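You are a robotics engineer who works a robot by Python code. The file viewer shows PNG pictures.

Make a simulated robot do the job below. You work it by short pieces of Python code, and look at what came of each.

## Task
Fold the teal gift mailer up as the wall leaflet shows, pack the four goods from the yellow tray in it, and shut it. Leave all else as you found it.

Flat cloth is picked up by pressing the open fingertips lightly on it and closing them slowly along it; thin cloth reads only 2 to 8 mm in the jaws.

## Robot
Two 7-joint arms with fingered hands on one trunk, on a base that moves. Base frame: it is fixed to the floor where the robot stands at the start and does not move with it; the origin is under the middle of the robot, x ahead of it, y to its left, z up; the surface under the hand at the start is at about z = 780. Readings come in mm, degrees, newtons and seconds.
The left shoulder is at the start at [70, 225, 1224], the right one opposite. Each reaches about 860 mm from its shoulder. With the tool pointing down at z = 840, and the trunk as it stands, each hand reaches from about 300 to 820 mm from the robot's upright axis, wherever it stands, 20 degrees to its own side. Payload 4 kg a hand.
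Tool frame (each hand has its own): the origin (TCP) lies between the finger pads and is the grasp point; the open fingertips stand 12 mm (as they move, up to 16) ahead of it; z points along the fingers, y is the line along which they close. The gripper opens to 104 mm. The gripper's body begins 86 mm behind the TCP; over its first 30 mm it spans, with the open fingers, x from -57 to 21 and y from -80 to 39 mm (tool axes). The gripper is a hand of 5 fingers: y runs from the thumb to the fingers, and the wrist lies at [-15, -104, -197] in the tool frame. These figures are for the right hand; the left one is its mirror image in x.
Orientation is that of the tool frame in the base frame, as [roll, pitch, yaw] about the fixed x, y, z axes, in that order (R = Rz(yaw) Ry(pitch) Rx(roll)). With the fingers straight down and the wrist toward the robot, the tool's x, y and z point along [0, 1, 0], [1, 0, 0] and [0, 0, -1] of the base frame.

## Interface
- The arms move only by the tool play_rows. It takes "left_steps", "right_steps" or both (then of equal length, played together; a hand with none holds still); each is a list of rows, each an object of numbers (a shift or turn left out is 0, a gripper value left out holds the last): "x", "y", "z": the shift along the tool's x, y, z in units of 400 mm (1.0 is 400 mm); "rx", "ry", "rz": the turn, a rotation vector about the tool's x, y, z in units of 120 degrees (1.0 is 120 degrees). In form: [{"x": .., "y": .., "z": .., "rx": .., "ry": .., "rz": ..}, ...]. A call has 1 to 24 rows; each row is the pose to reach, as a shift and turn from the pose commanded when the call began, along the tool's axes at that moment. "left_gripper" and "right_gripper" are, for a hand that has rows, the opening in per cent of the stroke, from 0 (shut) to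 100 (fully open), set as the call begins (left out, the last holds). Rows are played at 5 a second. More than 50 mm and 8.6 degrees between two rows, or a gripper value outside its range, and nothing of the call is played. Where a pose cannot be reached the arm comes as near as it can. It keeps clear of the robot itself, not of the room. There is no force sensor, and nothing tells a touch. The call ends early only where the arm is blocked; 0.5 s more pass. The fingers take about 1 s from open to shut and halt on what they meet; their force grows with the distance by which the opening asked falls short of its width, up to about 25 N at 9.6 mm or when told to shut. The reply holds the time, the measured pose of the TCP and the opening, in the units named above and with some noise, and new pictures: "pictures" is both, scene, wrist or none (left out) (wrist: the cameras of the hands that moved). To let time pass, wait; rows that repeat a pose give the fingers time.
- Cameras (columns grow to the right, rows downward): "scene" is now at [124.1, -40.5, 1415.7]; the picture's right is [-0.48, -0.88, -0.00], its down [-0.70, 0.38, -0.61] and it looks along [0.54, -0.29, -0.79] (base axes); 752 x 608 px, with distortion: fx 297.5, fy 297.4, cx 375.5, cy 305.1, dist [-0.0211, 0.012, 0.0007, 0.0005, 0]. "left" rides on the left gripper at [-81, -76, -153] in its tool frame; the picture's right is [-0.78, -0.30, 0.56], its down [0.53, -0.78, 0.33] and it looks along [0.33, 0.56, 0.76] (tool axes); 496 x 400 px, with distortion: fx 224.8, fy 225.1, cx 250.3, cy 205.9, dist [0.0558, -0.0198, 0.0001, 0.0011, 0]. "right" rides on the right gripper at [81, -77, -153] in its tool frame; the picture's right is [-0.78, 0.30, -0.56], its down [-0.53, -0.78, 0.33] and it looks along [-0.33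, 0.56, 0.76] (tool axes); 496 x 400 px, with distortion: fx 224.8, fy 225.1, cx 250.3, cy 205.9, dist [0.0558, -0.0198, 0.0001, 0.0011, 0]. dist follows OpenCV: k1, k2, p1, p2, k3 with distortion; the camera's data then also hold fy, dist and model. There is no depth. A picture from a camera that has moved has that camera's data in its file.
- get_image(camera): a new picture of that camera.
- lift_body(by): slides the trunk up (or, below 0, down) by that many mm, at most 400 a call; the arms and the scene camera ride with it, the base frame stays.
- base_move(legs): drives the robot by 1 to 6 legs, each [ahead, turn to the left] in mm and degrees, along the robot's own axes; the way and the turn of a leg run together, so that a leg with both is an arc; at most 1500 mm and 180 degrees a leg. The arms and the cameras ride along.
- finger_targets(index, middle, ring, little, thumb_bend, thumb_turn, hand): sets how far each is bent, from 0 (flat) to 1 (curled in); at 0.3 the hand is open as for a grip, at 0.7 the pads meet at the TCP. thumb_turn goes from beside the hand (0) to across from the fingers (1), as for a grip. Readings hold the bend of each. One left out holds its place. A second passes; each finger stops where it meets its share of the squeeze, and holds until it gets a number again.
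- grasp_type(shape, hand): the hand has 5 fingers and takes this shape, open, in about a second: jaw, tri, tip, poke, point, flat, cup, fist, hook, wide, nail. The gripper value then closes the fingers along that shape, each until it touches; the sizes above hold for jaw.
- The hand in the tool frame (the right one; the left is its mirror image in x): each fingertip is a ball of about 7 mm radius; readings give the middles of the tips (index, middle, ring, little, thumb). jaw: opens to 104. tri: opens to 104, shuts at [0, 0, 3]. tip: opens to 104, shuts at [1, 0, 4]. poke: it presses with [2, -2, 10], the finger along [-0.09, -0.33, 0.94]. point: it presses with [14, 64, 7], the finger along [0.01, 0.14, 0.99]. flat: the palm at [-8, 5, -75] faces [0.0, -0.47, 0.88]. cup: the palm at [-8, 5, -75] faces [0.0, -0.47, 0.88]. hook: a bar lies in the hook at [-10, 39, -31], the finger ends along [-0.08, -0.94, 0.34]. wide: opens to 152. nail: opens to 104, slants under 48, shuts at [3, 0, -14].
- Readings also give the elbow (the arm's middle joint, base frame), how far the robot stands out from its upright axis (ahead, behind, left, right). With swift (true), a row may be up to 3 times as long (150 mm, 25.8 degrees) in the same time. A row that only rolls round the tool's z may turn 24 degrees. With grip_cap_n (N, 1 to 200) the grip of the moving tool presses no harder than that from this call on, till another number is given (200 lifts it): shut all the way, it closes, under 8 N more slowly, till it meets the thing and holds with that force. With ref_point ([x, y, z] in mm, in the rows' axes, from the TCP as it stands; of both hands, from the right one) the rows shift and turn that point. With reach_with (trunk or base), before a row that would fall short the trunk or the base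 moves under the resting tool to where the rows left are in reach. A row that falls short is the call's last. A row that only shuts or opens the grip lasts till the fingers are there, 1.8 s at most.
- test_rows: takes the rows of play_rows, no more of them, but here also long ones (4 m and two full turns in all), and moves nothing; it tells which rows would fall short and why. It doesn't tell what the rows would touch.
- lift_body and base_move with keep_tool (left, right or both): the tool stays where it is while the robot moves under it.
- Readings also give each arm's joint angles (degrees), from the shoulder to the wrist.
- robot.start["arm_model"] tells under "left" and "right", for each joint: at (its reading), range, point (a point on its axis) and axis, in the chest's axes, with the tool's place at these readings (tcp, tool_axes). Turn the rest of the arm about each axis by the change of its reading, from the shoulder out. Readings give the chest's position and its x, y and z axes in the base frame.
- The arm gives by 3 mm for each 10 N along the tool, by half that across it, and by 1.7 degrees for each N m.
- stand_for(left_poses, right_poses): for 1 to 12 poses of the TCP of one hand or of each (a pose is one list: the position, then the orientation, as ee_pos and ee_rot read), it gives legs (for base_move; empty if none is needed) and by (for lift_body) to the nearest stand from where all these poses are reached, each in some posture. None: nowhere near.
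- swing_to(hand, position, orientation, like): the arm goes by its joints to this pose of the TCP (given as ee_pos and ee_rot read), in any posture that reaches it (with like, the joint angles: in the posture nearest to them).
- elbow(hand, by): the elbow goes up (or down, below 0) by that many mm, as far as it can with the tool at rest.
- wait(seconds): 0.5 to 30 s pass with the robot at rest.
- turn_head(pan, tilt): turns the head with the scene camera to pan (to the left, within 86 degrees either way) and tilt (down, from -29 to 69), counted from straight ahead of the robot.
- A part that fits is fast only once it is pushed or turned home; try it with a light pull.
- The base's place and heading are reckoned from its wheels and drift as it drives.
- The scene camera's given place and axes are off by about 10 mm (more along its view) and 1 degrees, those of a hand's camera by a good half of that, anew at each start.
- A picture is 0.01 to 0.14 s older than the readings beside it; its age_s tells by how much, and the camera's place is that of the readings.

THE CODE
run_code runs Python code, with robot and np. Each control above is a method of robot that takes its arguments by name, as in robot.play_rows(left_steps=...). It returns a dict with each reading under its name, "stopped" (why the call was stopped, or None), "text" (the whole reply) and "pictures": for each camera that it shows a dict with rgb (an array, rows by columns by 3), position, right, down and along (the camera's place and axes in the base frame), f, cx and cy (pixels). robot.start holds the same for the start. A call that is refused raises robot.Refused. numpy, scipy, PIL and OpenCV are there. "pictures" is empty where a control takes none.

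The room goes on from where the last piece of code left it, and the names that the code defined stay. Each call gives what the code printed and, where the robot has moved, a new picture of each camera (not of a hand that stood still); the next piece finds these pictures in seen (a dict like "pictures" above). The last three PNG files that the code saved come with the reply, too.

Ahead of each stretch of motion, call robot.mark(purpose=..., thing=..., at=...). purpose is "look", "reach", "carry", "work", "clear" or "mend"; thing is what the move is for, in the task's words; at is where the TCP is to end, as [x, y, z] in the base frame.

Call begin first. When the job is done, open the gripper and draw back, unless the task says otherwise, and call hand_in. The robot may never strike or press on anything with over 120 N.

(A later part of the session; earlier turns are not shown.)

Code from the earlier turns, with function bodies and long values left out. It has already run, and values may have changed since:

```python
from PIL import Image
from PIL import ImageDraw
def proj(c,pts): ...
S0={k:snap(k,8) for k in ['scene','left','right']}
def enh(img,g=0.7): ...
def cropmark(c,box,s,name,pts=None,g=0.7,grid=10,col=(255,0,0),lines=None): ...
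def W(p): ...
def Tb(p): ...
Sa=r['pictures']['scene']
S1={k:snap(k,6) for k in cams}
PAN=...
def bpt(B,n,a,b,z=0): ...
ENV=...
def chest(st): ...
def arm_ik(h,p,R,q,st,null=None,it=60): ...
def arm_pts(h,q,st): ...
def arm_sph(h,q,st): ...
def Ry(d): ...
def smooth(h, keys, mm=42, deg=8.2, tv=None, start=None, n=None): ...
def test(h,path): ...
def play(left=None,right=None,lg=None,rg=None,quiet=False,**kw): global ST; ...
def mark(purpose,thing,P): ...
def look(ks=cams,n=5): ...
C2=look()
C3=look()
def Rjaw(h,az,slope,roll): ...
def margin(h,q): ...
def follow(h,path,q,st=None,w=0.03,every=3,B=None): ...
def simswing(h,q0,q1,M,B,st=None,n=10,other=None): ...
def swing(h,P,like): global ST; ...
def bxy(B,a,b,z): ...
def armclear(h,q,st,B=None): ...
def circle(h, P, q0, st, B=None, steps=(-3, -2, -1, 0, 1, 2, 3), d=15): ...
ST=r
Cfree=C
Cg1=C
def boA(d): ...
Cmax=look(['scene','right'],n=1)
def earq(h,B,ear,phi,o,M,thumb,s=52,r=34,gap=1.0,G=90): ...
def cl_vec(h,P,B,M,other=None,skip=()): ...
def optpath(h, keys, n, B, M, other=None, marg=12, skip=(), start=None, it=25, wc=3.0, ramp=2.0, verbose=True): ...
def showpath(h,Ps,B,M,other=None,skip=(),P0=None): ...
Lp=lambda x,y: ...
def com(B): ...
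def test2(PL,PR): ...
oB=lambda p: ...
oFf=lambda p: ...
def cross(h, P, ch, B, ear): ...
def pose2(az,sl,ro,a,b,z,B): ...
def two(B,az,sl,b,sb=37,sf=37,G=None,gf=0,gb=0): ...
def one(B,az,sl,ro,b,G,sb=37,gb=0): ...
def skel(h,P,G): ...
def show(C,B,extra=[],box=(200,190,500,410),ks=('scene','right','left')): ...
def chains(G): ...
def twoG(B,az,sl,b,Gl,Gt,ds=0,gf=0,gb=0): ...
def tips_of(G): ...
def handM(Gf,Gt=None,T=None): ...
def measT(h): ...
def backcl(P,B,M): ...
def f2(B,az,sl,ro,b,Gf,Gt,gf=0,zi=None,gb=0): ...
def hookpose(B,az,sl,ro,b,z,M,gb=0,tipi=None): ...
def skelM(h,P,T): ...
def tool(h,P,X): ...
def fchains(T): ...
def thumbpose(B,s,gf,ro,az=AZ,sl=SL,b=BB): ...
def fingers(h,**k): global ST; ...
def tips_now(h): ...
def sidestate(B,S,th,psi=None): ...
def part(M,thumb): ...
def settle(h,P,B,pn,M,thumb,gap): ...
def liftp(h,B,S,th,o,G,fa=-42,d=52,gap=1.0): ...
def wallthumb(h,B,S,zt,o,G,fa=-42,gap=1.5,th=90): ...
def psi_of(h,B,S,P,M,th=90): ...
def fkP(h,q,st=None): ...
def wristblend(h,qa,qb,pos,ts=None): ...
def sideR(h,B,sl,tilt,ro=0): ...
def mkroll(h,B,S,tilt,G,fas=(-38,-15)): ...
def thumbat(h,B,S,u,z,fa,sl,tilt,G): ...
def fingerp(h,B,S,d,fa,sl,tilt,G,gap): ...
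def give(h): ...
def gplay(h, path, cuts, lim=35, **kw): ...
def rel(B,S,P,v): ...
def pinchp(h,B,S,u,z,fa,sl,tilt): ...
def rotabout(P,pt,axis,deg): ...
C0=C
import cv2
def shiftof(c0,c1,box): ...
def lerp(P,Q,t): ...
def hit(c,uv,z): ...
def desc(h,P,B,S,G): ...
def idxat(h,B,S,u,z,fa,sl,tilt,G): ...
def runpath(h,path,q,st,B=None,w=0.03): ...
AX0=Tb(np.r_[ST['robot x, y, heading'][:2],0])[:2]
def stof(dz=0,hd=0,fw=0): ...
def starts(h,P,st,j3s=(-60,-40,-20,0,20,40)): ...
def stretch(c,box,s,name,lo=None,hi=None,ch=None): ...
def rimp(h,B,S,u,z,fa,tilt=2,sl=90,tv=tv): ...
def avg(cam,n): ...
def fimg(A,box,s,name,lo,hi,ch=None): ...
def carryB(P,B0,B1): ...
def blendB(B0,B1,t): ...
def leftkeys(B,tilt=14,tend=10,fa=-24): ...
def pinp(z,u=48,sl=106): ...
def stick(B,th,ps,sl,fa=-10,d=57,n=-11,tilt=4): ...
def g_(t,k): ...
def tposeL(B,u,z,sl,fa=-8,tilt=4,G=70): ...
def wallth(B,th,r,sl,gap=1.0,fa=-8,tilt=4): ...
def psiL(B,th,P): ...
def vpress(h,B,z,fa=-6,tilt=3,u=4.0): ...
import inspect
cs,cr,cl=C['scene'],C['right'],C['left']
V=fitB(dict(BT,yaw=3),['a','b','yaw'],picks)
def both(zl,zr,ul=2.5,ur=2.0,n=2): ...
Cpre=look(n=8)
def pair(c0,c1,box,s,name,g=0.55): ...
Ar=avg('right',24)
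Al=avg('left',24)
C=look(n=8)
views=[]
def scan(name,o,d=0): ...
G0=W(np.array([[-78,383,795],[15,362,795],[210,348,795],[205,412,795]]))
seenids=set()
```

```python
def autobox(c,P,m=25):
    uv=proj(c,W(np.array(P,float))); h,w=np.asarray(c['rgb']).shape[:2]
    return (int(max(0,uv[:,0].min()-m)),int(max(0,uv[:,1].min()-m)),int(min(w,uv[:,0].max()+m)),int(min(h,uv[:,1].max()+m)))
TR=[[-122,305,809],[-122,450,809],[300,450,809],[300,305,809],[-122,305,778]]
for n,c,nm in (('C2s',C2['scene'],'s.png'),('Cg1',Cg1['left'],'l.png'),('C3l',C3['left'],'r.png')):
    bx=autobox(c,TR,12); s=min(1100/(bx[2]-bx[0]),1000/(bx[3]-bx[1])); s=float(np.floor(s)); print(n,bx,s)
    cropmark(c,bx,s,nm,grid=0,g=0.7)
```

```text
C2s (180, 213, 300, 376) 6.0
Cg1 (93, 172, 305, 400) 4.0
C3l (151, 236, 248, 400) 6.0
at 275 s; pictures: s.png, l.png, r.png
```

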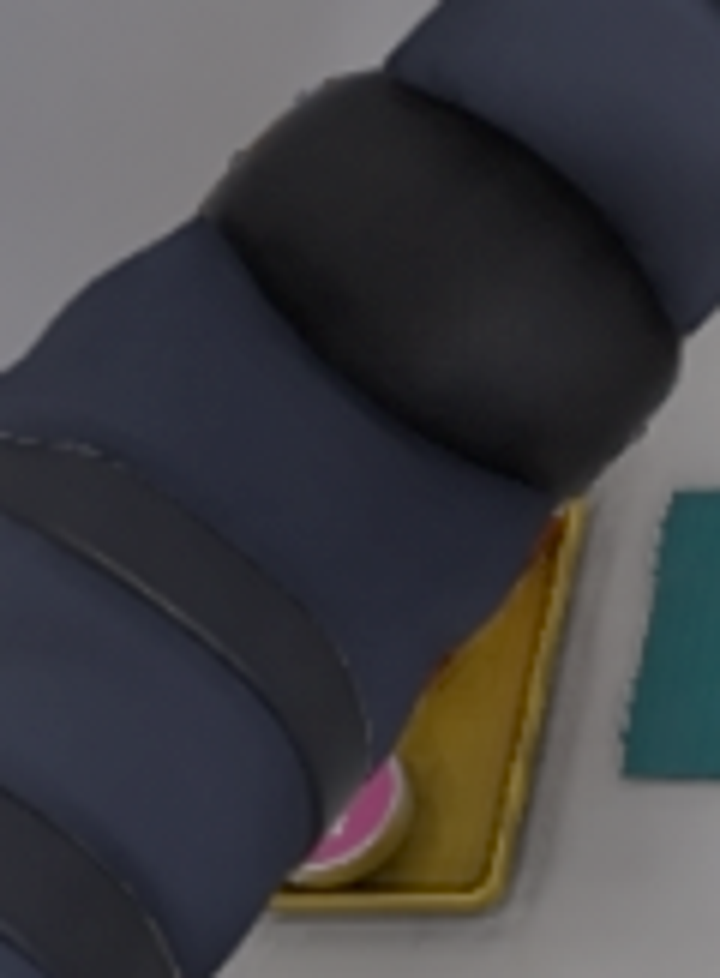

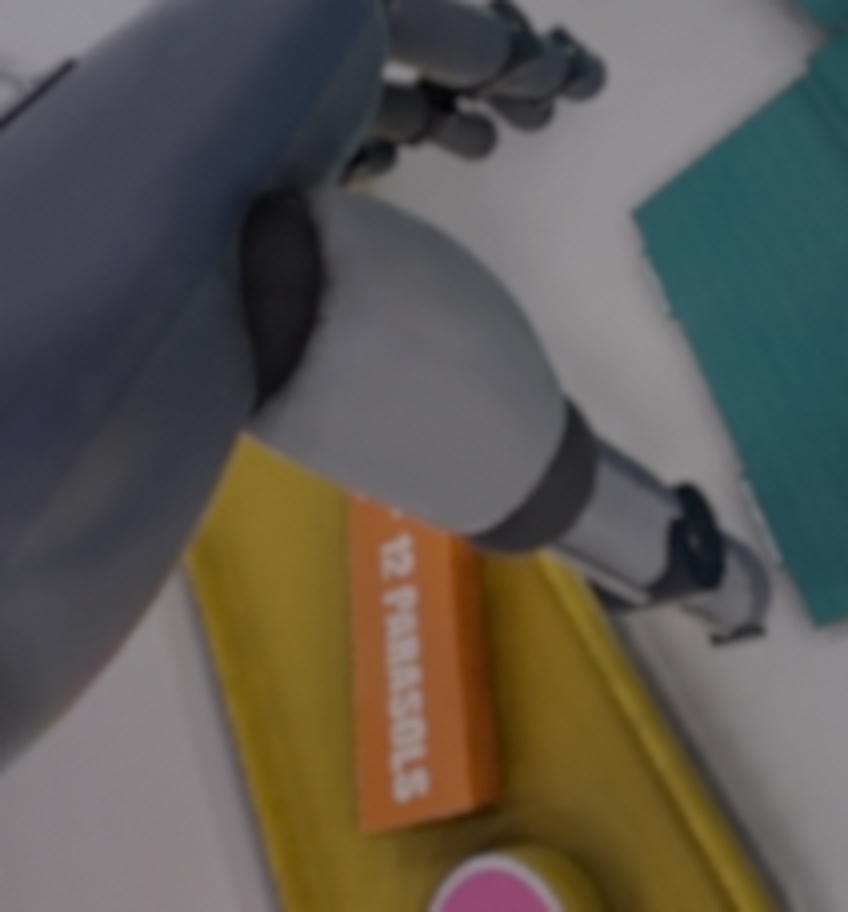

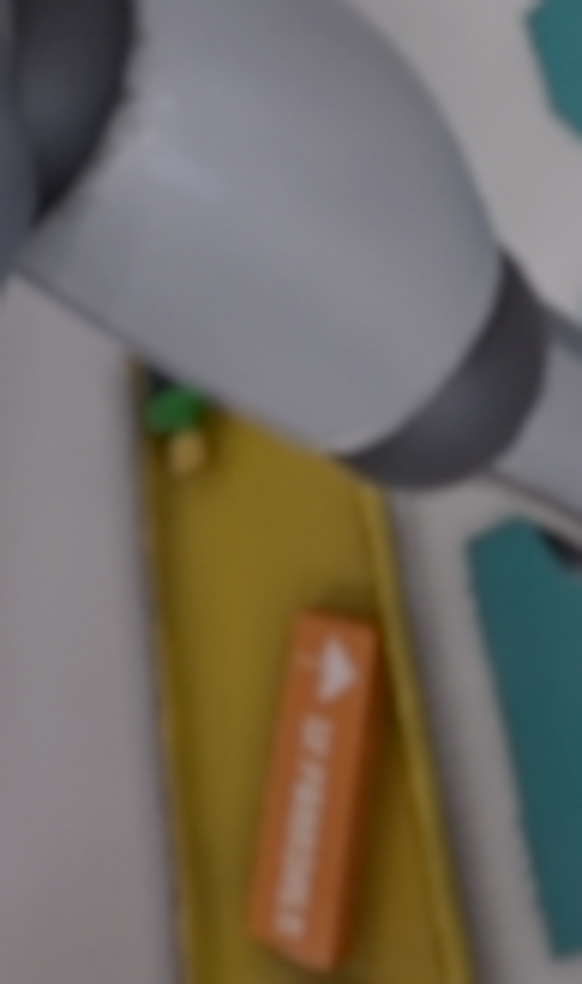

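```python
def topview(c,z,a0=-140,a1=320,b0=280,b1=480,s=2.0,g=0.7,grid=50):
    aa=np.arange(a1,a0,-1/s); bb=np.arange(b1,b0,-1/s); A,Bb=np.meshgrid(aa,bb,indexing='ij')
    uv=proj(c,W(np.c_[A.ravel(),Bb.ravel(),np.full(A.size,z)])).astype(np.float32)
    im=cv2.remap(enh(np.asarray(c['rgb']),g),uv[:,0].reshape(A.shape),uv[:,1].reshape(A.shape),cv2.INTER_CUBIC)
    im=Image.fromarray(im); d=ImageDraw.Draw(im)
    if grid:
        for a in range(int(np.ceil(a0/grid))*grid,a1,grid):
            d.text((0,(a1-a)*s-5),str(a),fill=(255,0,0))
            for b in range(int(np.ceil(b0/grid))*grid,b1,grid):
                x,y=(b1-b)*s,(a1-a)*s; d.line([(x-3,y),(x+3,y)],fill=(255,0,0)); d.line([(x,y-3),(x,y+3)],fill=(255,0,0))
        for b in range(int(np.ceil(b0/grid))*grid,b1,grid): d.text(((b1-b)*s-8,0),str(b),fill=(255,0,0))
    return im
def hcat(ims,name):
    im=Image.new('RGB',(sum(i.width+4 for i in ims),max(i.height for i in ims))); x=0
    for i in ims: im.paste(i,(x,0)); x+=i.width+4
    im.save(name)
hcat([topview(c,805) for c in (S0['scene'],Sa,S1['scene'],C0['scene'])],'s.png')
hcat([topview(c,805) for c in (Cfree['scene'],Cg1['scene'],Cmax['scene'],cs)],'r.png')
hcat([topview(c,805) for c in (S0['left'],S1['left'],C3['left'],Cg1['left'])],'l.png')
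```

```text
at 275 s; pictures: s.png, r.png, l.png
```

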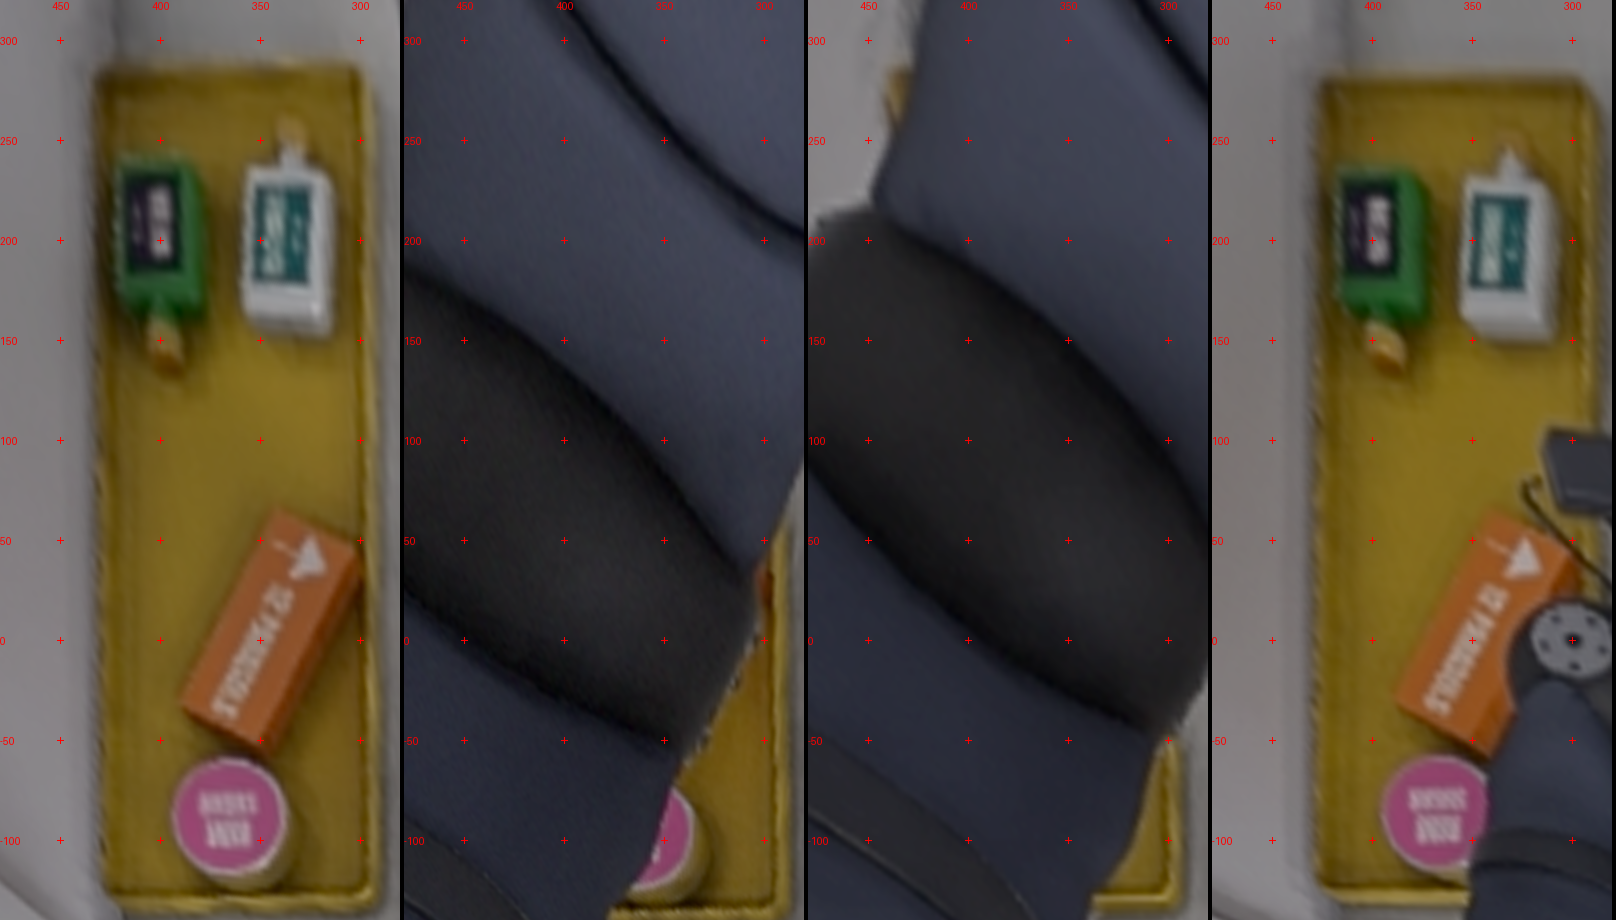

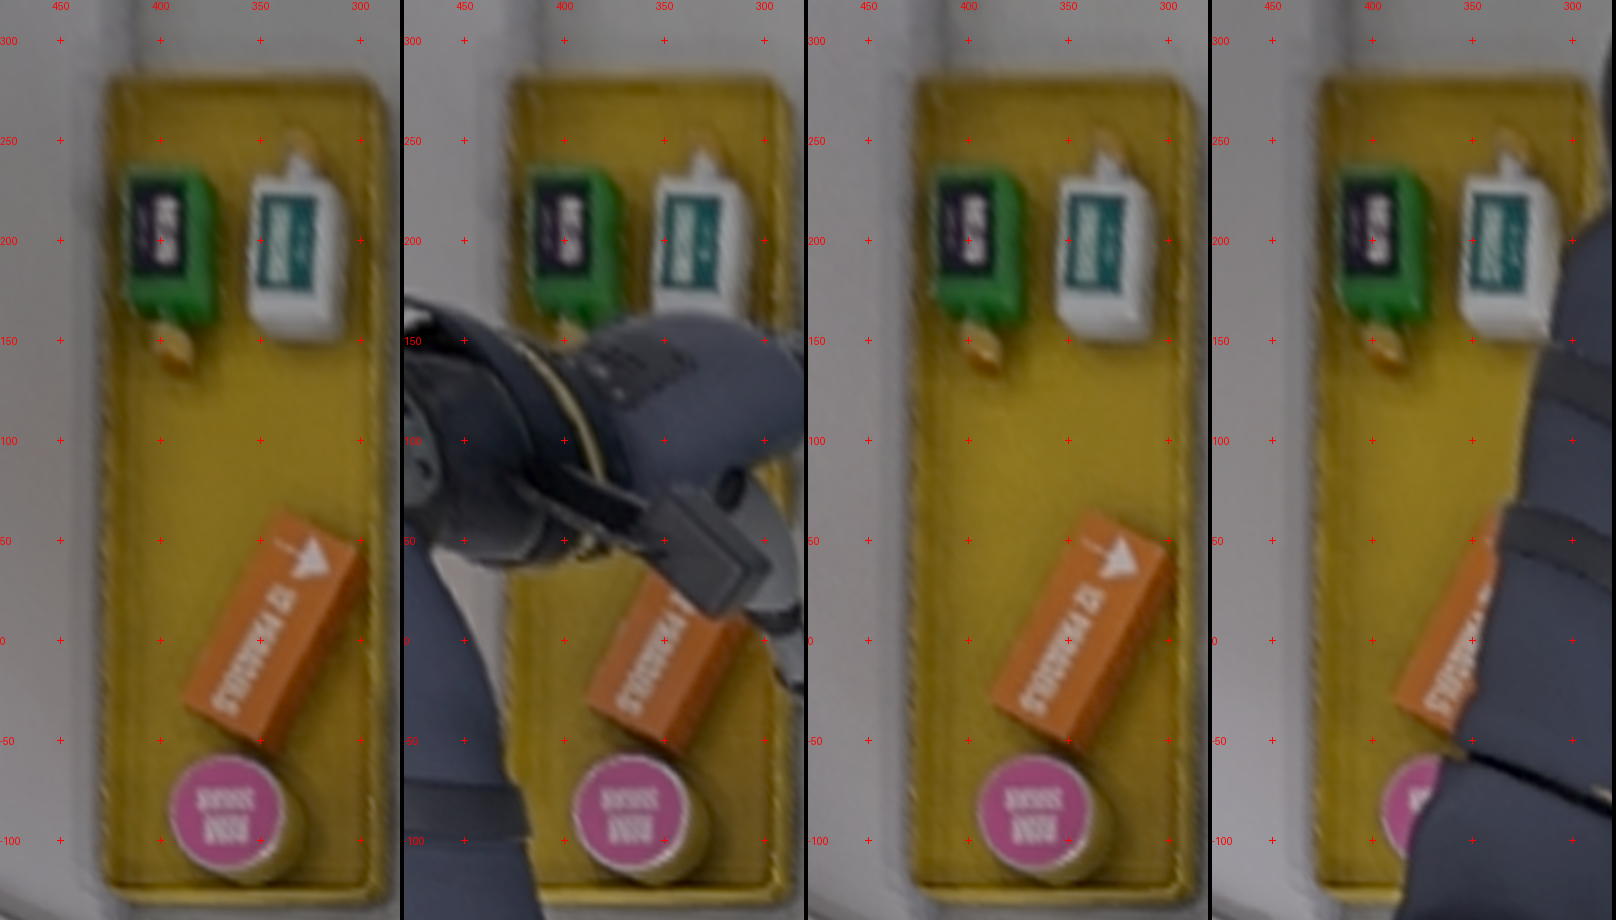

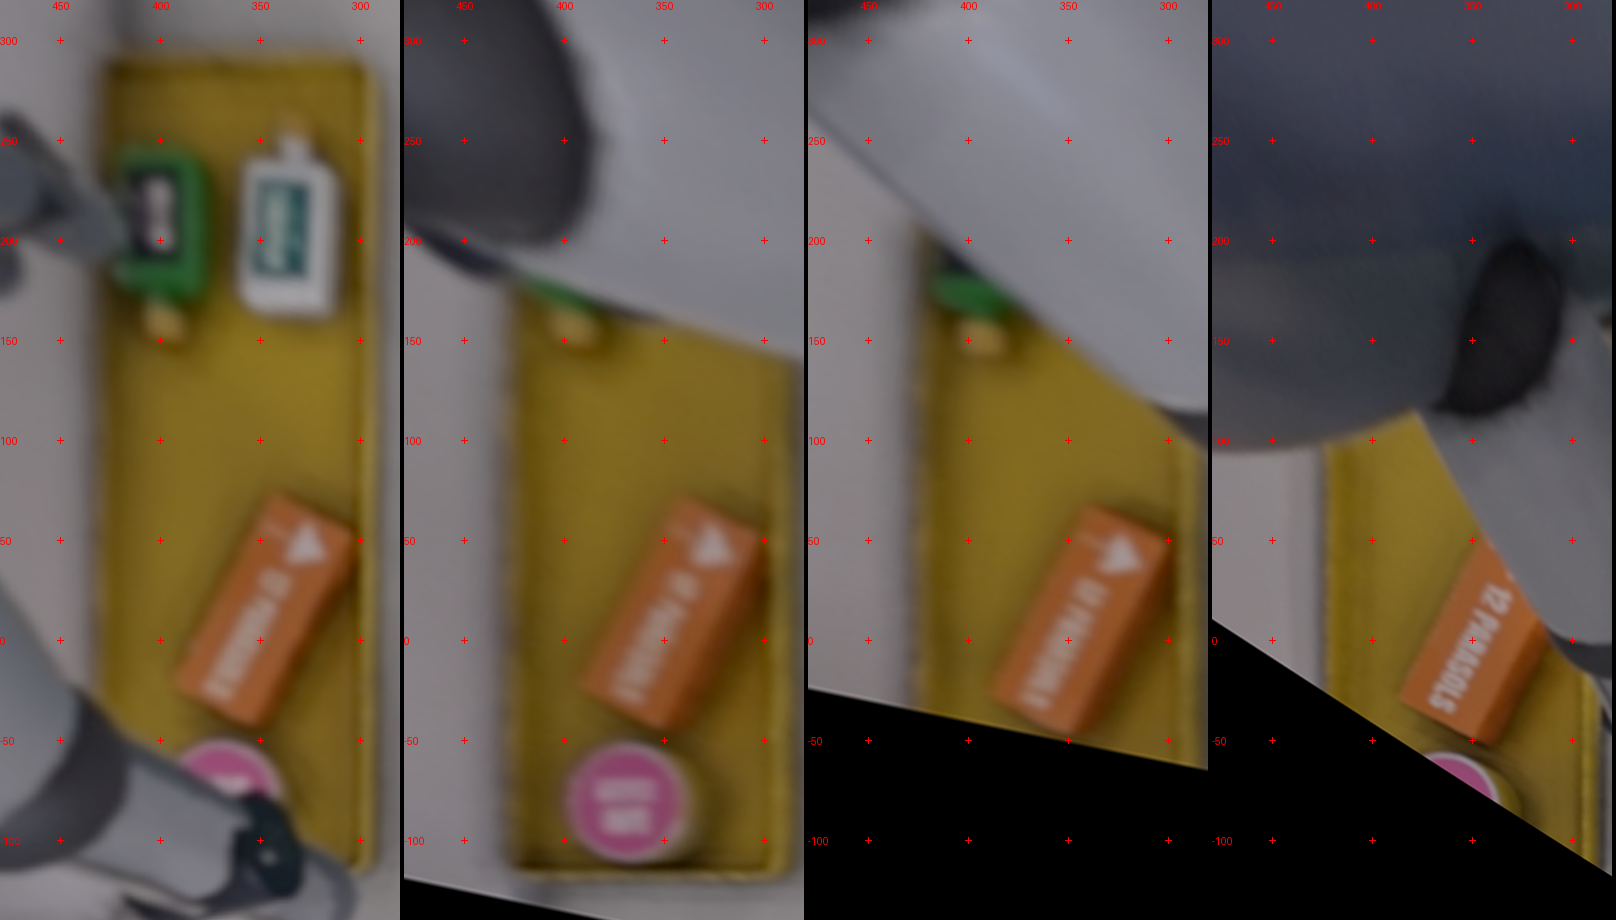

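```python
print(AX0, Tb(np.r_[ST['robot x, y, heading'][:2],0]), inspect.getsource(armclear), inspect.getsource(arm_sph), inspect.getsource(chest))
def Rg(h,az,tilt=0,slope=90): return Rjaw(h,az,slope,0)@Ry(tilt if h=='left' else -tilt)
ENV['tray']=((-128,294,700),(290,440,803))
GP={'par':(np.array([3,352,795.]),Rg('left',63,-5)),'tin':(np.array([-85,366,795.]),Rg('left',30,10)),
    'white':(np.array([195,338,795.]),Rg('left',90,-10)),'green':(np.array([188,402,795.]),Rg('left',0,22)),
    'put1':(bxy(V,35,-37,14),Rg('left',5,0,75)),'put2':(bxy(V,-35,45,14),Rg('left',-85,10))}
for fw in (0,70,110,150):
    st=stof(fw=fw); print('fw',fw)
    for n,P in GP.items():
        wr=P[0]+P[1]@np.array([15,-104,-197.]); c,Rc=chest(st); sh=c+Rc@np.array([70,225,0.])
        qs=starts('left',P,st)
        best=sorted([(min(armclear('left',q,st,V)[0][0],40)+min(margin('left',q).min(),30),q) for q in qs if q[5]<0],key=lambda x:-x[0])[:1]
        print('  ',n,'wrist',wr.round(),'d %.0f'%np.linalg.norm(wr-sh),[(q.round(),arm_pts('left',q,st)[1].round(),armclear('left',q,st,V)[0]) for s,q in best])
```

```text
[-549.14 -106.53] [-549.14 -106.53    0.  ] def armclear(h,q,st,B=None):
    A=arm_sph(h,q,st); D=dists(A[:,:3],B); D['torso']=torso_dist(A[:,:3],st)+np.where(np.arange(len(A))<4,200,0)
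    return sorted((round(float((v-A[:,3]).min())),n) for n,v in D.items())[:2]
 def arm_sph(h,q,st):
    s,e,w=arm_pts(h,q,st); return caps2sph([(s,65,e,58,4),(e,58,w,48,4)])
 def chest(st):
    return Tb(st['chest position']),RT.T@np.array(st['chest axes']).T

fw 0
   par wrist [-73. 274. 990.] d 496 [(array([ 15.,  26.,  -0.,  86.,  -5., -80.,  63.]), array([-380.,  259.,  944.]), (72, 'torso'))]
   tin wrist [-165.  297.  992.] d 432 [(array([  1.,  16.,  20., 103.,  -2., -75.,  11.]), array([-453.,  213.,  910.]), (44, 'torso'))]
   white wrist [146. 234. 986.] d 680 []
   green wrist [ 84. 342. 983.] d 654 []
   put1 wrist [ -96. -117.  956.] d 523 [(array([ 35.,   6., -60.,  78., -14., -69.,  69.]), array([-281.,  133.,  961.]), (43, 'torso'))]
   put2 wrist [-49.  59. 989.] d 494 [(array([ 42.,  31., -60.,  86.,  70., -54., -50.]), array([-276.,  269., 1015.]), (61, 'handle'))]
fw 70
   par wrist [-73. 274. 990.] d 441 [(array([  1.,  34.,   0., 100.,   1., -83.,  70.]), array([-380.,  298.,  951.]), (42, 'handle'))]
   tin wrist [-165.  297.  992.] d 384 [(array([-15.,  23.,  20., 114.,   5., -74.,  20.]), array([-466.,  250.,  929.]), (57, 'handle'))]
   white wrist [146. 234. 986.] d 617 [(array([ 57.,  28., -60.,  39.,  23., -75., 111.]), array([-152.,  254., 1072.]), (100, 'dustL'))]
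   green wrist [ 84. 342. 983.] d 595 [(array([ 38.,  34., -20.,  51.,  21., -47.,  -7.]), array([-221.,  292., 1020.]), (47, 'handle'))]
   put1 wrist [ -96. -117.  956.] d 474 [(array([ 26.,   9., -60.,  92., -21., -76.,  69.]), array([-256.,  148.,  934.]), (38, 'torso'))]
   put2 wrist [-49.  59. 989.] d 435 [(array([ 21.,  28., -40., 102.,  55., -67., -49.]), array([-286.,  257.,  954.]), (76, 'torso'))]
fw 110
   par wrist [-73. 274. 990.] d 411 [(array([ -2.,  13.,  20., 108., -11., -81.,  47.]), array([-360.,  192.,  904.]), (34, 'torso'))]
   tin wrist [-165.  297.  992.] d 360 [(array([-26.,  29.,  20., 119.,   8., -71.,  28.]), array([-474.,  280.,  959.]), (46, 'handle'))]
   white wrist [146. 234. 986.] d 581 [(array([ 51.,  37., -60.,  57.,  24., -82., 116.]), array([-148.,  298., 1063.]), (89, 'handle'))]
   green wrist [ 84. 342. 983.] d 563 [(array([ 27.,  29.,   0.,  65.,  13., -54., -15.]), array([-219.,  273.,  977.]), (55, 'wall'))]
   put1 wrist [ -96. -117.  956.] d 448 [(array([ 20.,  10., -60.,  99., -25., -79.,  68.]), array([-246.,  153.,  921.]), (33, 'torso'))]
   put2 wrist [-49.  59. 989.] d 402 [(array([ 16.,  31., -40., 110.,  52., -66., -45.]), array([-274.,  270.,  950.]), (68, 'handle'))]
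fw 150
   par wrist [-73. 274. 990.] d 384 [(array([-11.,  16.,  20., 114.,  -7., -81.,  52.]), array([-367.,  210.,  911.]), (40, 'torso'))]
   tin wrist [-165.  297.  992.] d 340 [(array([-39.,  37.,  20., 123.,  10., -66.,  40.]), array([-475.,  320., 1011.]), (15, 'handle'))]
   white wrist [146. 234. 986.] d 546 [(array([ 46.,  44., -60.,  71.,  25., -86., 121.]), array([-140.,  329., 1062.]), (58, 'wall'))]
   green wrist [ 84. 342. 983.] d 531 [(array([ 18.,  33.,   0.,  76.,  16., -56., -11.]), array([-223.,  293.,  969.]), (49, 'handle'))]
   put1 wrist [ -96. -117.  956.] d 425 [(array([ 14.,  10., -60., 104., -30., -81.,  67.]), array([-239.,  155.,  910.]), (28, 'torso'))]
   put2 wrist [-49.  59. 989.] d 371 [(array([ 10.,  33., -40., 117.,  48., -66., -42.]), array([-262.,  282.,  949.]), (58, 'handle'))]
at 275 s; pictures: none, as the robot has not moved
```

```python
qR=np.array(ST['right_joint angles']); qL=np.array(ST['left_joint angles'])
PRw=(np.array([-70,-305,955.]),Rg('right',45,0,82))
R1=vpress('right',V,100); 
RW=[vpress('right',V,92)]+smooth('right',[(R1[0]+[-5,-8,8],R1[1]),PRw],start=vpress('right',V,92),n=9)
showpath('right',RW,V,handM(14))
q,_=follow('right',RW,qR,B=V)
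st1=stof(fw=100)
PRw1=(PRw[0]+[100,0,0],PRw[1])
Ptk=(bpt(V,'tuck',342,-20),Rg('right',V['yaw'],0,90))
pp=smooth('right',[(Ptk[0]+[-10,-60,60],lerp(PRw1,Ptk,0.7)[1]),Ptk],start=PRw1)
print(Ptk[0]); q2,_=follow('right',pp,q,st1,B=V)
# left
PLp=(GP['par'][0]+[-10,-25,105],Rg('left',55,-3))
L0=vpress('left',V,92); L1=vpress('left',V,110)
LW=[L0]+smooth('left',[(L1[0]+[-3,15,0],lerp(L1,PLp,0.08)[1]),(np.array([-15,180,915.]),lerp(L1,PLp,0.55)[1]),PLp],start=L0)
showpath('left',LW,V,handM(50))
q,_=follow('left',LW,qL,B=V,every=2)
```

```text
0 [  21. -194.  873.] d 15 0.0 [(4.1, 'inR', 0), (4.1, 'rimR', 0)]
   1 [  15. -204.  891.] d 22 0.9 [(22.5, 'inR', 0), (22.5, 'rimR', 0)]
   2 [   5. -218.  906.] d 22 6.4 [(40.1, 'inR', 0), (40.1, 'rimR', 0)]
   3 [  -5. -231.  919.] d 21 6.4 [(56.6, 'outR', 0), (56.6, 'rimR', 0)]
   4 [ -15. -245.  930.] d 20 6.4 [(71.8, 'outR', 0), (71.8, 'rimR', 0)]
   5 [ -26. -258.  939.] d 19 6.4 [(85.9, 'outR', 0), (85.9, 'rimR', 0)]
   6 [ -37. -271.  946.] d 19 6.4 [(98.5, 'outR', 0), (98.5, 'rimR', 0)]
   7 [ -49. -284.  951.] d 18 6.4 [(110.0, 'outR', 0), (110.3, 'rimR', 0)]
   8 [ -61. -296.  954.] d 18 6.4 [(120.9, 'outR', 0), (121.6, 'rimR', 0)]
   9 [ -70. -305.  955.] d 12 4.5 [(128.3, 'outR', 0), (129.2, 'rimR', 0)]
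   0 [ 72.  30. -88.  71. 110. -57. -67.] err 0.0 elbow [-205. -485. 1135.] (95, 'dustR')
   3 [ 71.  43. -83.  90. 102. -52. -47.] err 0.0 elbow [-247. -550. 1147.] (125, 'torso')
   6 [ 70.  57. -81. 107.  88. -44. -19.] err 0.0 elbow [-305. -604. 1160.] (136, 'torso')
   9 [ 65.  68. -79. 120.  70. -40.   9.] err 0.0 elbow [-361. -636. 1170.] (142, 'torso')
[ 114.36  -97.18 1045.81]
   0 [ 67.  66. -76. 121.  69. -45.  14.] err 0.0 elbow [-248. -632. 1172.] (141, 'torso')
   3 [ 80.  51. -71. 118.  66. -67.  36.] err 0.0 elbow [-168. -582. 1192.] (133, 'torso')
   6 [ 89.  27. -77. 104.  58. -84.  62.] err 0.0 elbow [ -83. -469. 1226.] (110, 'torso')
   8 [ 87.  18. -84.  98.  53. -85.  74.] err 0.0 elbow [ -66. -420. 1214.] (98, 'torso')
   0 [  3.  23. 873.] d 16 0.0 [(17.0, 'outL', 0), (17.0, 'rimL', 0)]
   1 [  1.  30. 884.] d 13 5.6 [(19.7, 'inL', 0), (19.7, 'rimL', 0)]
   2 [ -1.  42. 893.] d 15 8.1 [(24.5, 'inL', 0), (24.5, 'rimL', 0)]
   3 [ -3.  56. 898.] d 15 8.1 [(30.9, 'rimL', 0), (31.1, 'inL', 0)]
   4 [ -6.  72. 903.] d 17 8.1 [(32.1, 'dustL', 1), (40.3, 'outL', 0)]
   5 [ -8.  89. 906.] d 18 8.1 [(33.5, 'dustL', 1), (53.7, 'outL', 0)]
   6 [-10. 107. 909.] d 19 8.1 [(39.7, 'dustL', 1), (70.1, 'outL', 0)]
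   7 [-12. 126. 912.] d 19 8.1 [(49.2, 'dustL', 1), (88.4, 'outL', 0)]
   8 [-14. 145. 914.] d 19 8.1 [(61.7, 'dustL', 1), (107.7, 'outL', 0)]
   9 [-15. 164. 915.] d 19 8.1 [(80.4, 'dustL', 1), (125.8, 'table', 0)]
   10 [-15. 182. 915.] d 18 8.1 [(95.6, 'dustL', 1), (126.1, 'table', 0)]
   11 [-15. 201. 915.] d 18 8.1 [(113.4, 'dustL', 1), (122.9, 'tray', 0)]
   12 [-15. 219. 914.] d 18 8.1 [(112.6, 'tray', 0), (125.3, 'table', 0)]
   13 [-14. 237. 913.] d 19 8.1 [(105.2, 'tray', 0), (124.1, 'table', 0)]
   14 [-13. 256. 911.] d 19 8.1 [(99.1, 'tray', 0), (122.0, 'wall', 1)]
   15 [-12. 275. 909.] d 19 8.1 [(95.3, 'tray', 0), (101.8, 'wall', 1)]
   16 [-10. 294. 906.] d 19 8.1 [(82.5, 'wall', 1), (92.3, 'tray', 0)]
   17 [ -9. 313. 903.] d 20 8.1 [(64.3, 'wall', 1), (88.6, 'tray', 0)]
   18 [ -7. 327. 900.] d 14 5.6 [(52.1, 'wall', 1), (85.7, 'tray', 0)]
   0 [ 35.  21. -23.  84.  63. -90. -60.] err 0.0 elbow [-283.  222.  981.] (76, 'torso')
   2 [ 33.  26. -23.  93.  62. -85. -44.] err 0.0 elbow [-301.  252.  983.] (78, 'handle')
   4 [ 28.  32. -21. 100.  58. -79. -28.] err 0.0 elbow [-326.  281.  984.] (49, 'handle')
   6 [ 24.  36. -18. 107.  52. -77. -12.] err 0.0 elbow [-351.  305.  986.] (26, 'handle')
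   8 [ 20.  40. -15. 111.  44. -76.   4.] err 0.0 elbow [-372.  321.  990.] (9, 'handle')
   10 [ 17.  42. -12. 113.  36. -77.  19.] err 0.0 elbow [-386.  330.  992.] (0, 'handle')
   12 [ 15.  42. -11. 113.  28. -81.  33.] err 0.0 elbow [-392.  334.  992.] (-3, 'handle')
   14 [ 16.  42. -10. 111.  21. -86.  45.] err 0.0 elbow [-391.  334.  993.] (-3, 'handle')
   16 [ 17.  42. -10. 107.  16. -91.  56.] err 0.0 elbow [-384.  331.  993.] (-1, 'handle')
   18 [ 20.  41. -10. 102.  11. -95.  65.] err 0.0 elbow [-372.  327.  995.] (3, 'handle')
at 275 s; pictures: none, as the robot has not moved
```

```python
L1=vpress('left',V,122); L1=(L1[0]+[-4,8,0],L1[1])
LUp=[vpress('left',V,94),lerp(vpress('left',V,94),L1,0.55),L1]
q1,_=follow('left',LUp,qL,B=V)
circle('left',PLp,q,ST,V,d=10)
qh,e=arm_ik('left',*PLp,np.array([15,20,10,100,-10,-90,55.]),ST,null=lambda x:np.eye(7)[2]*np.clip(12-x[2],-8,8)*np.pi/180,it=80); print(qh.round(),e)
simswing('left',q1,qh,handM(14),V)
dn=smooth('left',[GP['par']],start=PLp)
q2,_=follow('left',dn,qh,B=V,every=1)
```

```text
0 [ 35.  21. -23.  84.  63. -90. -60.] err 0.0 elbow [-283.  223.  982.] (76, 'torso')
   2 [ 38.  25. -26.  87.  69. -89. -56.] err 0.0 elbow [-277.  247.  999.] (83, 'handle')
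    [ 34.  60. -40. 102.  29. -87.  86.] [-366.  394. 1089.] [(-14, 'handle'), (-7, 'wall')]
    [ 28.  56. -30. 102.  25. -90.  81.] [-370.  381. 1061.] [(-40, 'handle'), (6, 'wall')]
    [ 23.  49. -20. 102.  19. -92.  74.] [-373.  360. 1030.] [(-30, 'handle'), (27, 'wall')]
    [ 20.  41. -10. 102.  11. -95.  65.] [-372.  327.  995.] [(3, 'handle'), (60, 'wall')]
    [ 19.  30.   0. 102.   2. -96.  54.] [-367.  280.  962.] [(55, 'handle'), (83, 'torso')]
    [ 20.  18.  10. 102.  -9. -95.  41.] [-353.  222.  939.] [(61, 'torso'), (100, 'handle')]
    [ 23.   7.  20. 102. -20. -92.  28.] [-333.  159.  932.] [(40, 'torso'), (136, 'handle')]
[ 20.  16.  12. 102. -11. -95.  38.] 1.358077661825931e-11
  0.0 [ -1.  31. 903.] (43.4, 'lid', 1) (83, 'handle')
  0.1 [  8.  51. 901.] (25.8, 'dustL', 1) (87, 'handle')
  0.2 [ 16.  73. 900.] (11.1, 'dustL', 1) (91, 'handle')
  0.3 [ 23.  97. 899.] (7.3, 'dustL', 1) (95, 'handle')
  0.4 [ 28. 124. 898.] (14.3, 'dustL', 1) (100, 'handle')
  0.5 [ 31. 152. 898.] (34.9, 'dustL', 1) (105, 'handle')
  0.6 [ 31. 183. 897.] (69.1, 'dustL', 1) (110, 'handle')
  0.7 [ 28. 216. 897.] (104.1, 'tray', 1) (113, 'handle')
  0.8 [ 21. 252. 898.] (93.5, 'tray', 1) (113, 'handle')
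  0.9 [ 10. 289. 898.] (91.9, 'wall', 1) (111, 'handle')
  1.0 [ -7. 327. 900.] (58.1, 'wall', 1) (107, 'handle')
   0 [ 19.  15.  13.  99. -12. -91.  40.] err 0.0 elbow [-355.  205.  932.] (54, 'torso')
   1 [ 18.  14.  13.  95. -14. -86.  43.] err 0.0 elbow [-362.  200.  928.] (51, 'torso')
   2 [ 17.  14.  14.  90. -15. -81.  47.] err 0.0 elbow [-365.  197.  926.] (49, 'torso')
   3 [ 17.  13.  14.  86. -16. -78.  50.] err 0.0 elbow [-366.  195.  925.] (48, 'torso')
at 275 s; pictures: none, as the robot has not moved
```

```python
L0=vpress('left',V,94); L1=(np.array([-32,58,905.]),lerp(L0,PLp,0.13)[1])
LUp=[L0]+smooth('left',[(L0[0]+[-6,8,16],lerp(L0,L1,0.3)[1]),L1],start=L0,n=3)
showpath('left',LUp,V,handM(14))
q1,_=follow('left',LUp,qL,B=V)
qh,e=arm_ik('left',*PLp,qh,ST,null=lambda x:np.eye(7)[2]*np.clip(8-x[2],-8,8)*np.pi/180,it=80); print(qh.round(),e)
simswing('left',q1,qh,handM(14),V)
RW=[vpress('right',V,94)]+smooth('right',[(R1[0]+[-5,-8,12],R1[1]),PRw],start=vpress('right',V,94),n=7)
print(test('right',RW)); print(test('left',LUp))
showpath('right',RW,V,handM(14))
```

```text
0 [  3.  23. 875.] d 18 0.0 [(7.6, 'inL', 0), (7.6, 'rimL', 0)]
   1 [ -4.  32. 892.] d 20 6.1 [(24.2, 'inL', 0), (24.2, 'rimL', 0)]
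   2 [-16.  44. 901.] d 19 6.1 [(35.4, 'outL', 0), (35.4, 'rimL', 0)]
   3 [-32.  58. 905.] d 22 6.1 [(44.4, 'outL', 0), (44.4, 'rimL', 0)]
   0 [ 35.  21. -23.  84.  63. -90. -60.] err 0.0 elbow [-283.  223.  982.] (76, 'torso')
   3 [ 28.  32. -21. 102.  63. -83. -36.] err 0.0 elbow [-328.  282.  983.] (49, 'handle')
[ 19.  21.   8. 102.  -7. -96.  44.] 8.881285518229119e-12
  0.0 [-32.  58. 905.] (50.1, 'outL', 1) (49, 'handle')
  0.1 [-20.  80. 904.] (47.9, 'dustL', 1) (54, 'handle')
  0.2 [ -9. 103. 903.] (40.9, 'dustL', 1) (59, 'handle')
  0.3 [  0. 127. 902.] (42.0, 'dustL', 1) (65, 'handle')
  0.4 [  7. 153. 902.] (56.8, 'dustL', 1) (70, 'handle')
  0.5 [ 12. 180. 901.] (74.1, 'dustL', 1) (76, 'handle')
  0.6 [ 14. 207. 901.] (104.0, 'dustL', 1) (82, 'handle')
  0.7 [ 14. 236. 901.] (100.9, 'tray', 1) (87, 'handle')
  0.8 [ 10. 266. 900.] (94.6, 'tray', 1) (91, 'handle')
  0.9 [  4. 296. 900.] (84.8, 'wall', 1) (92, 'handle')
  1.0 [ -7. 327. 900.] (58.1, 'wall', 1) (92, 'handle')
every row is in reach
every row is in reach
   0 [  21. -194.  875.] d 17 0.0 [(6.1, 'inR', 0), (6.1, 'rimR', 0)]
   1 [  13. -206.  898.] d 27 2.0 [(29.1, 'inR', 0), (29.1, 'rimR', 0)]
   2 [   1. -223.  915.] d 27 8.5 [(50.8, 'inR', 0), (50.8, 'rimR', 0)]
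   3 [ -12. -241.  930.] d 26 8.5 [(70.3, 'outR', 0), (70.3, 'rimR', 0)]
   4 [ -26. -258.  941.] d 25 8.5 [(87.8, 'outR', 0), (87.8, 'rimR', 0)]
   5 [ -41. -275.  950.] d 24 8.5 [(103.3, 'outR', 0), (103.4, 'rimR', 0)]
   6 [ -58. -293.  954.] d 24 8.5 [(118.0, 'outR', 0), (118.5, 'rimR', 0)]
   7 [ -70. -305.  955.] d 17 5.9 [(128.3, 'outR', 0), (129.2, 'rimR', 0)]
at 275 s; pictures: scene
```

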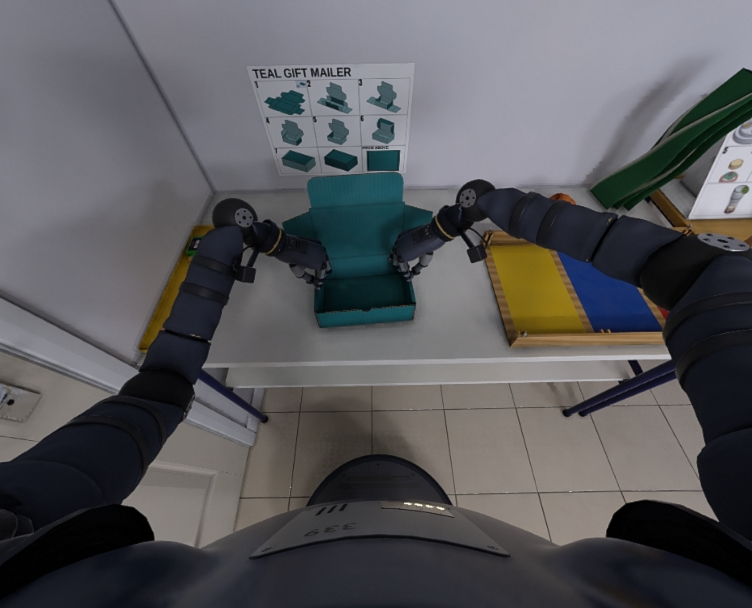

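```python
LUp=[L0]+smooth('left',[(L0[0]+[-6,8,16],lerp(L0,L1,0.3)[1]),L1],start=L0,n=7)
mark('clear','teal gift mailer',L1)
play(left=LUp,right=RW)
Cw=look(n=8)
q1=np.array(ST['left_joint angles']); simswing('left',q1,qh,handM(14),V,n=5)
show(Cw,V,box=(130,150,530,400))
```

```text
stopped: None t 277.3 chest z 1219.5
  left tcp [-32.8  57.4 905. ] off [-0.8 -0.6  0. ] 0.2 deg w 0.3 idx [-36.5  51.  901.3] thumb [-30.9  57.1 905.8] elbow [-329.  245.  955.] 
     q [25.1, 24.1, -12.5, 103.8, 56.9, -91.7, -39.9] bend [0.7, 0.72, 0.71, 0.71, 0.75, 1.0]
  right tcp [ -71.3 -304.3  954.7] off [-1.3  0.7 -0.3] 0.4 deg w 0.1 idx [ -75.6 -299.4  951.4] thumb [ -65.2 -299.5  958.7] elbow [-348. -638. 1205.] 
     q [84.6, 69.2, -100.3, 121.8, 69.8, -33.7, 14.1] bend [0.71, 0.72, 0.71, 0.45, 0.76, 1.0]
  0.0 [-33.  57. 905.] (49.4, 'outL', 1) (92, 'handle')
  0.2 [-15. 105. 896.] (46.0, 'dustL', 1) (95, 'handle')
  0.4 [ -3. 155. 890.] (63.2, 'dustL', 1) (98, 'handle')
  0.6 [  4. 209. 888.] (98.8, 'tray', 1) (100, 'handle')
  0.8 [  4. 266. 888.] (81.8, 'tray', 1) (98, 'handle')
  1.0 [ -5. 326. 893.] (58.7, 'wall', 1) (93, 'handle')
at 277 s; pictures: scene, right, left, s.png, r.png, l.png
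```

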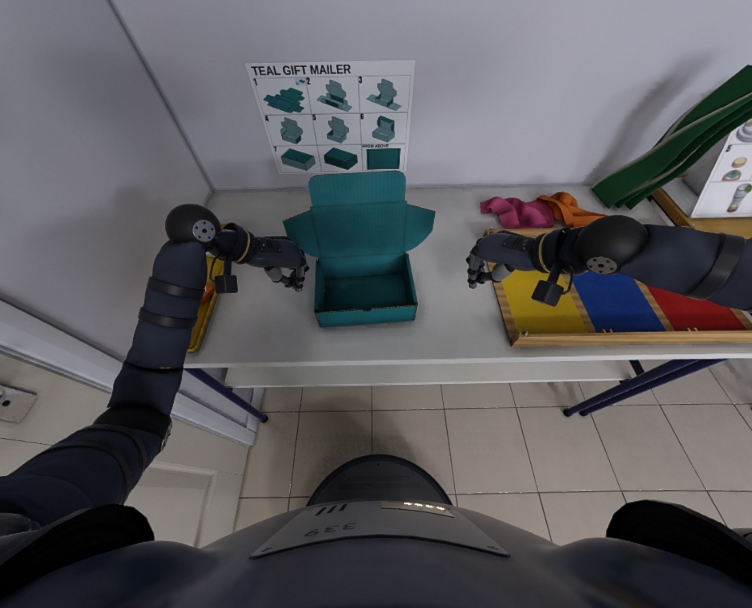

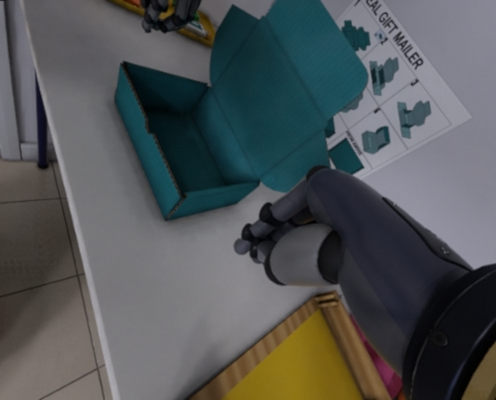

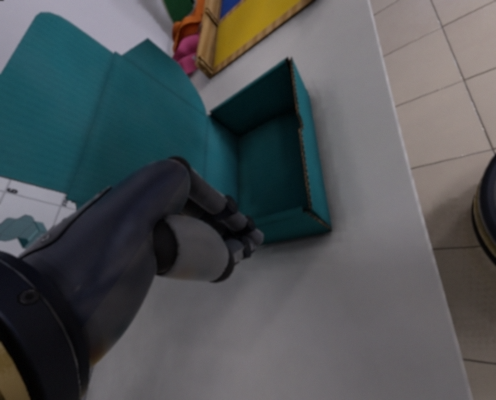

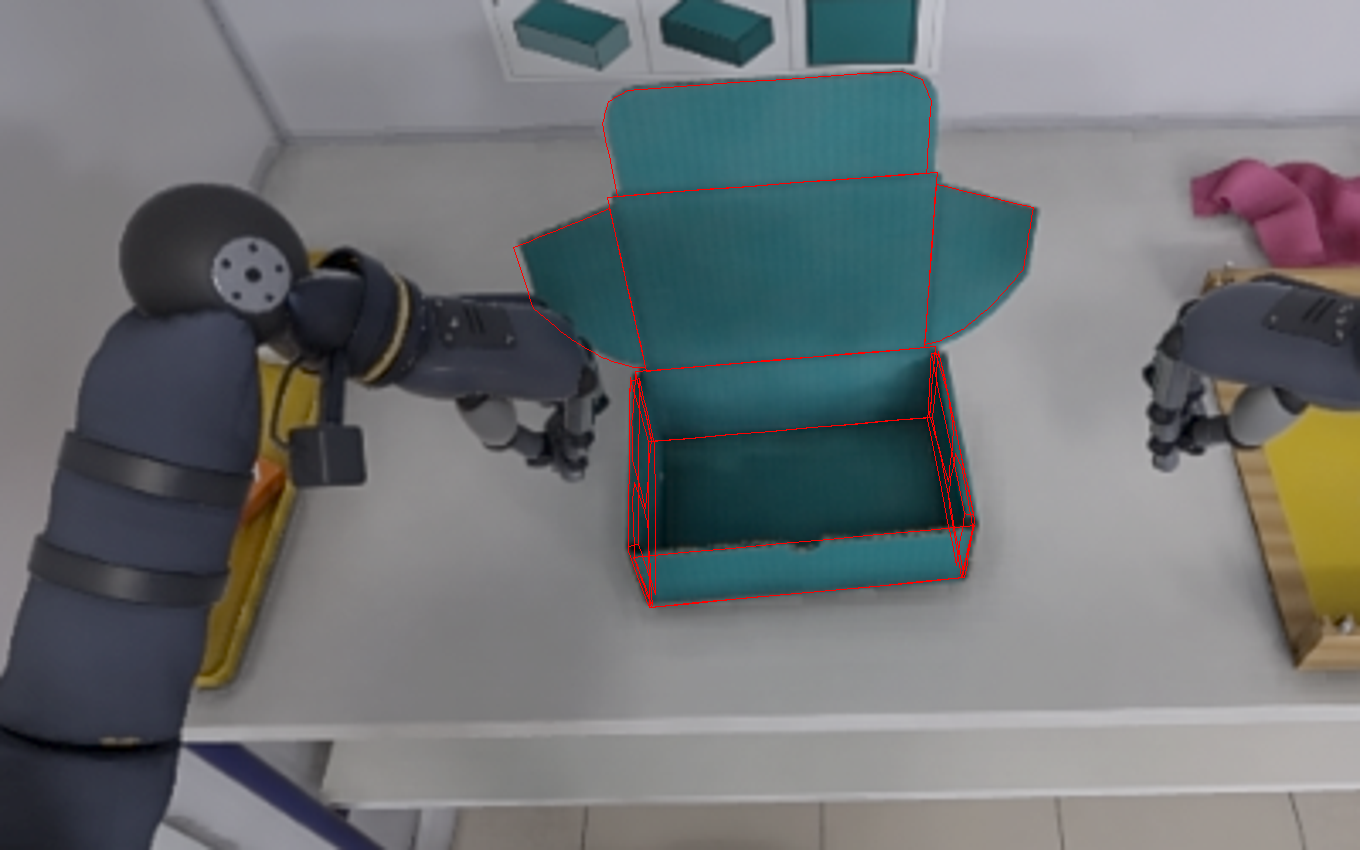

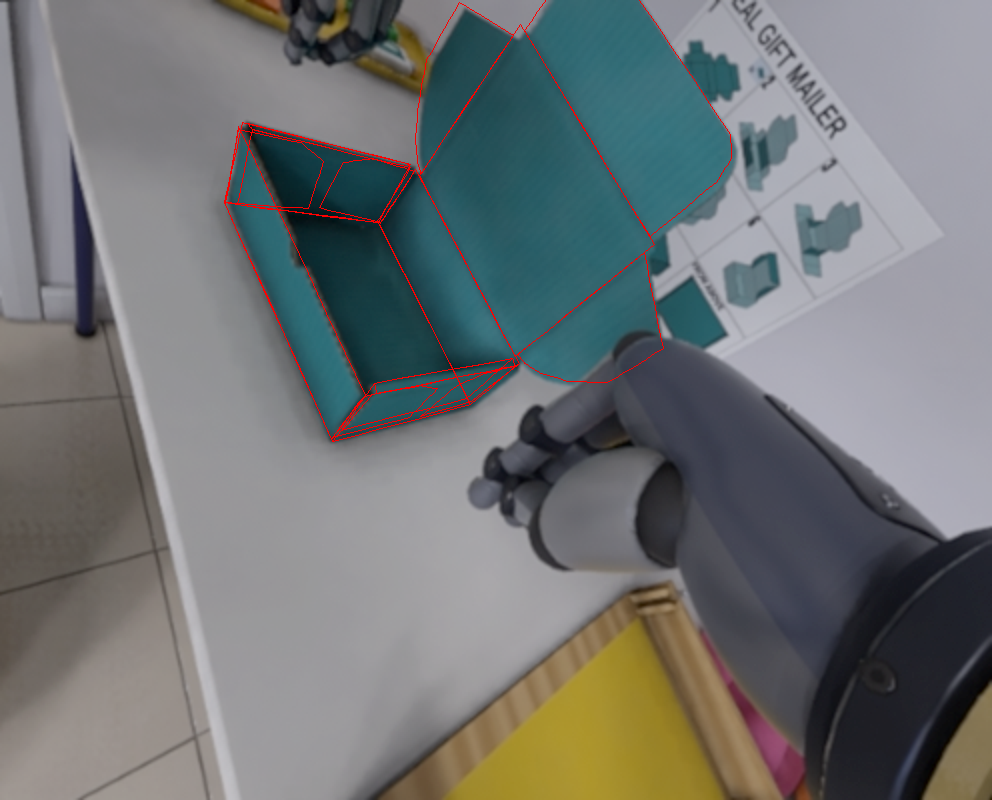

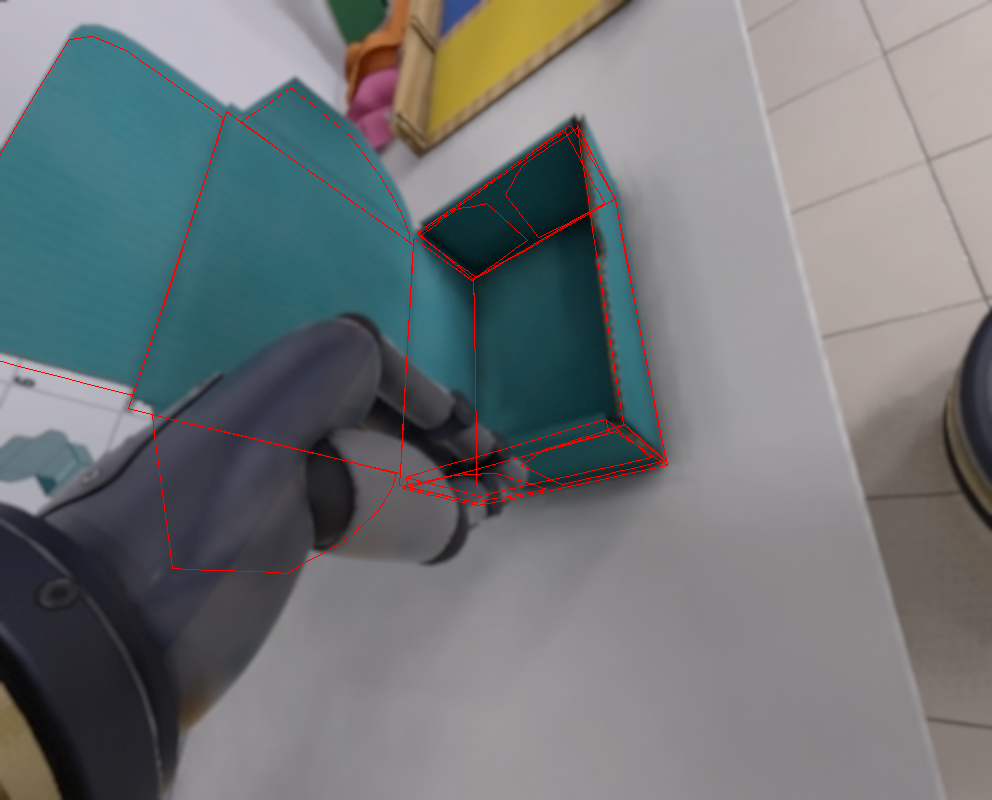

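```python
mark('reach','parasol box (goods)',GP['par'])
swing('left',PLp,qh)
Ct=look(n=10)
cropmark(Ct['left'],(0,0,496,400),2.4,'l.png',grid=0)
cropmark(Ct['scene'],(100,150,460,400),3,'s.png',grid=0)
hcat([topview(Ct['left'],803),topview(Ct['left'],781),topview(Ct['scene'],803)],'r.png')
```

```text
stopped: None t 279.6 chest z 1221.8
  left tcp [ -6.2 328.2 899.4] off [ 0.8  1.2 -0.6] 0.2 deg w 0.3 idx [  1.4 328.2 896.2] thumb [ -7.1 330.1 900. ] elbow [-356.  230.  937.] 
     q [19.4, 20.2, 9.1, 102.5, -7.2, -96.1, 42.4] bend [0.7, 0.72, 0.71, 0.71, 0.75, 1.0]
at 280 s; pictures: scene, left, l.png, s.png, r.png
```

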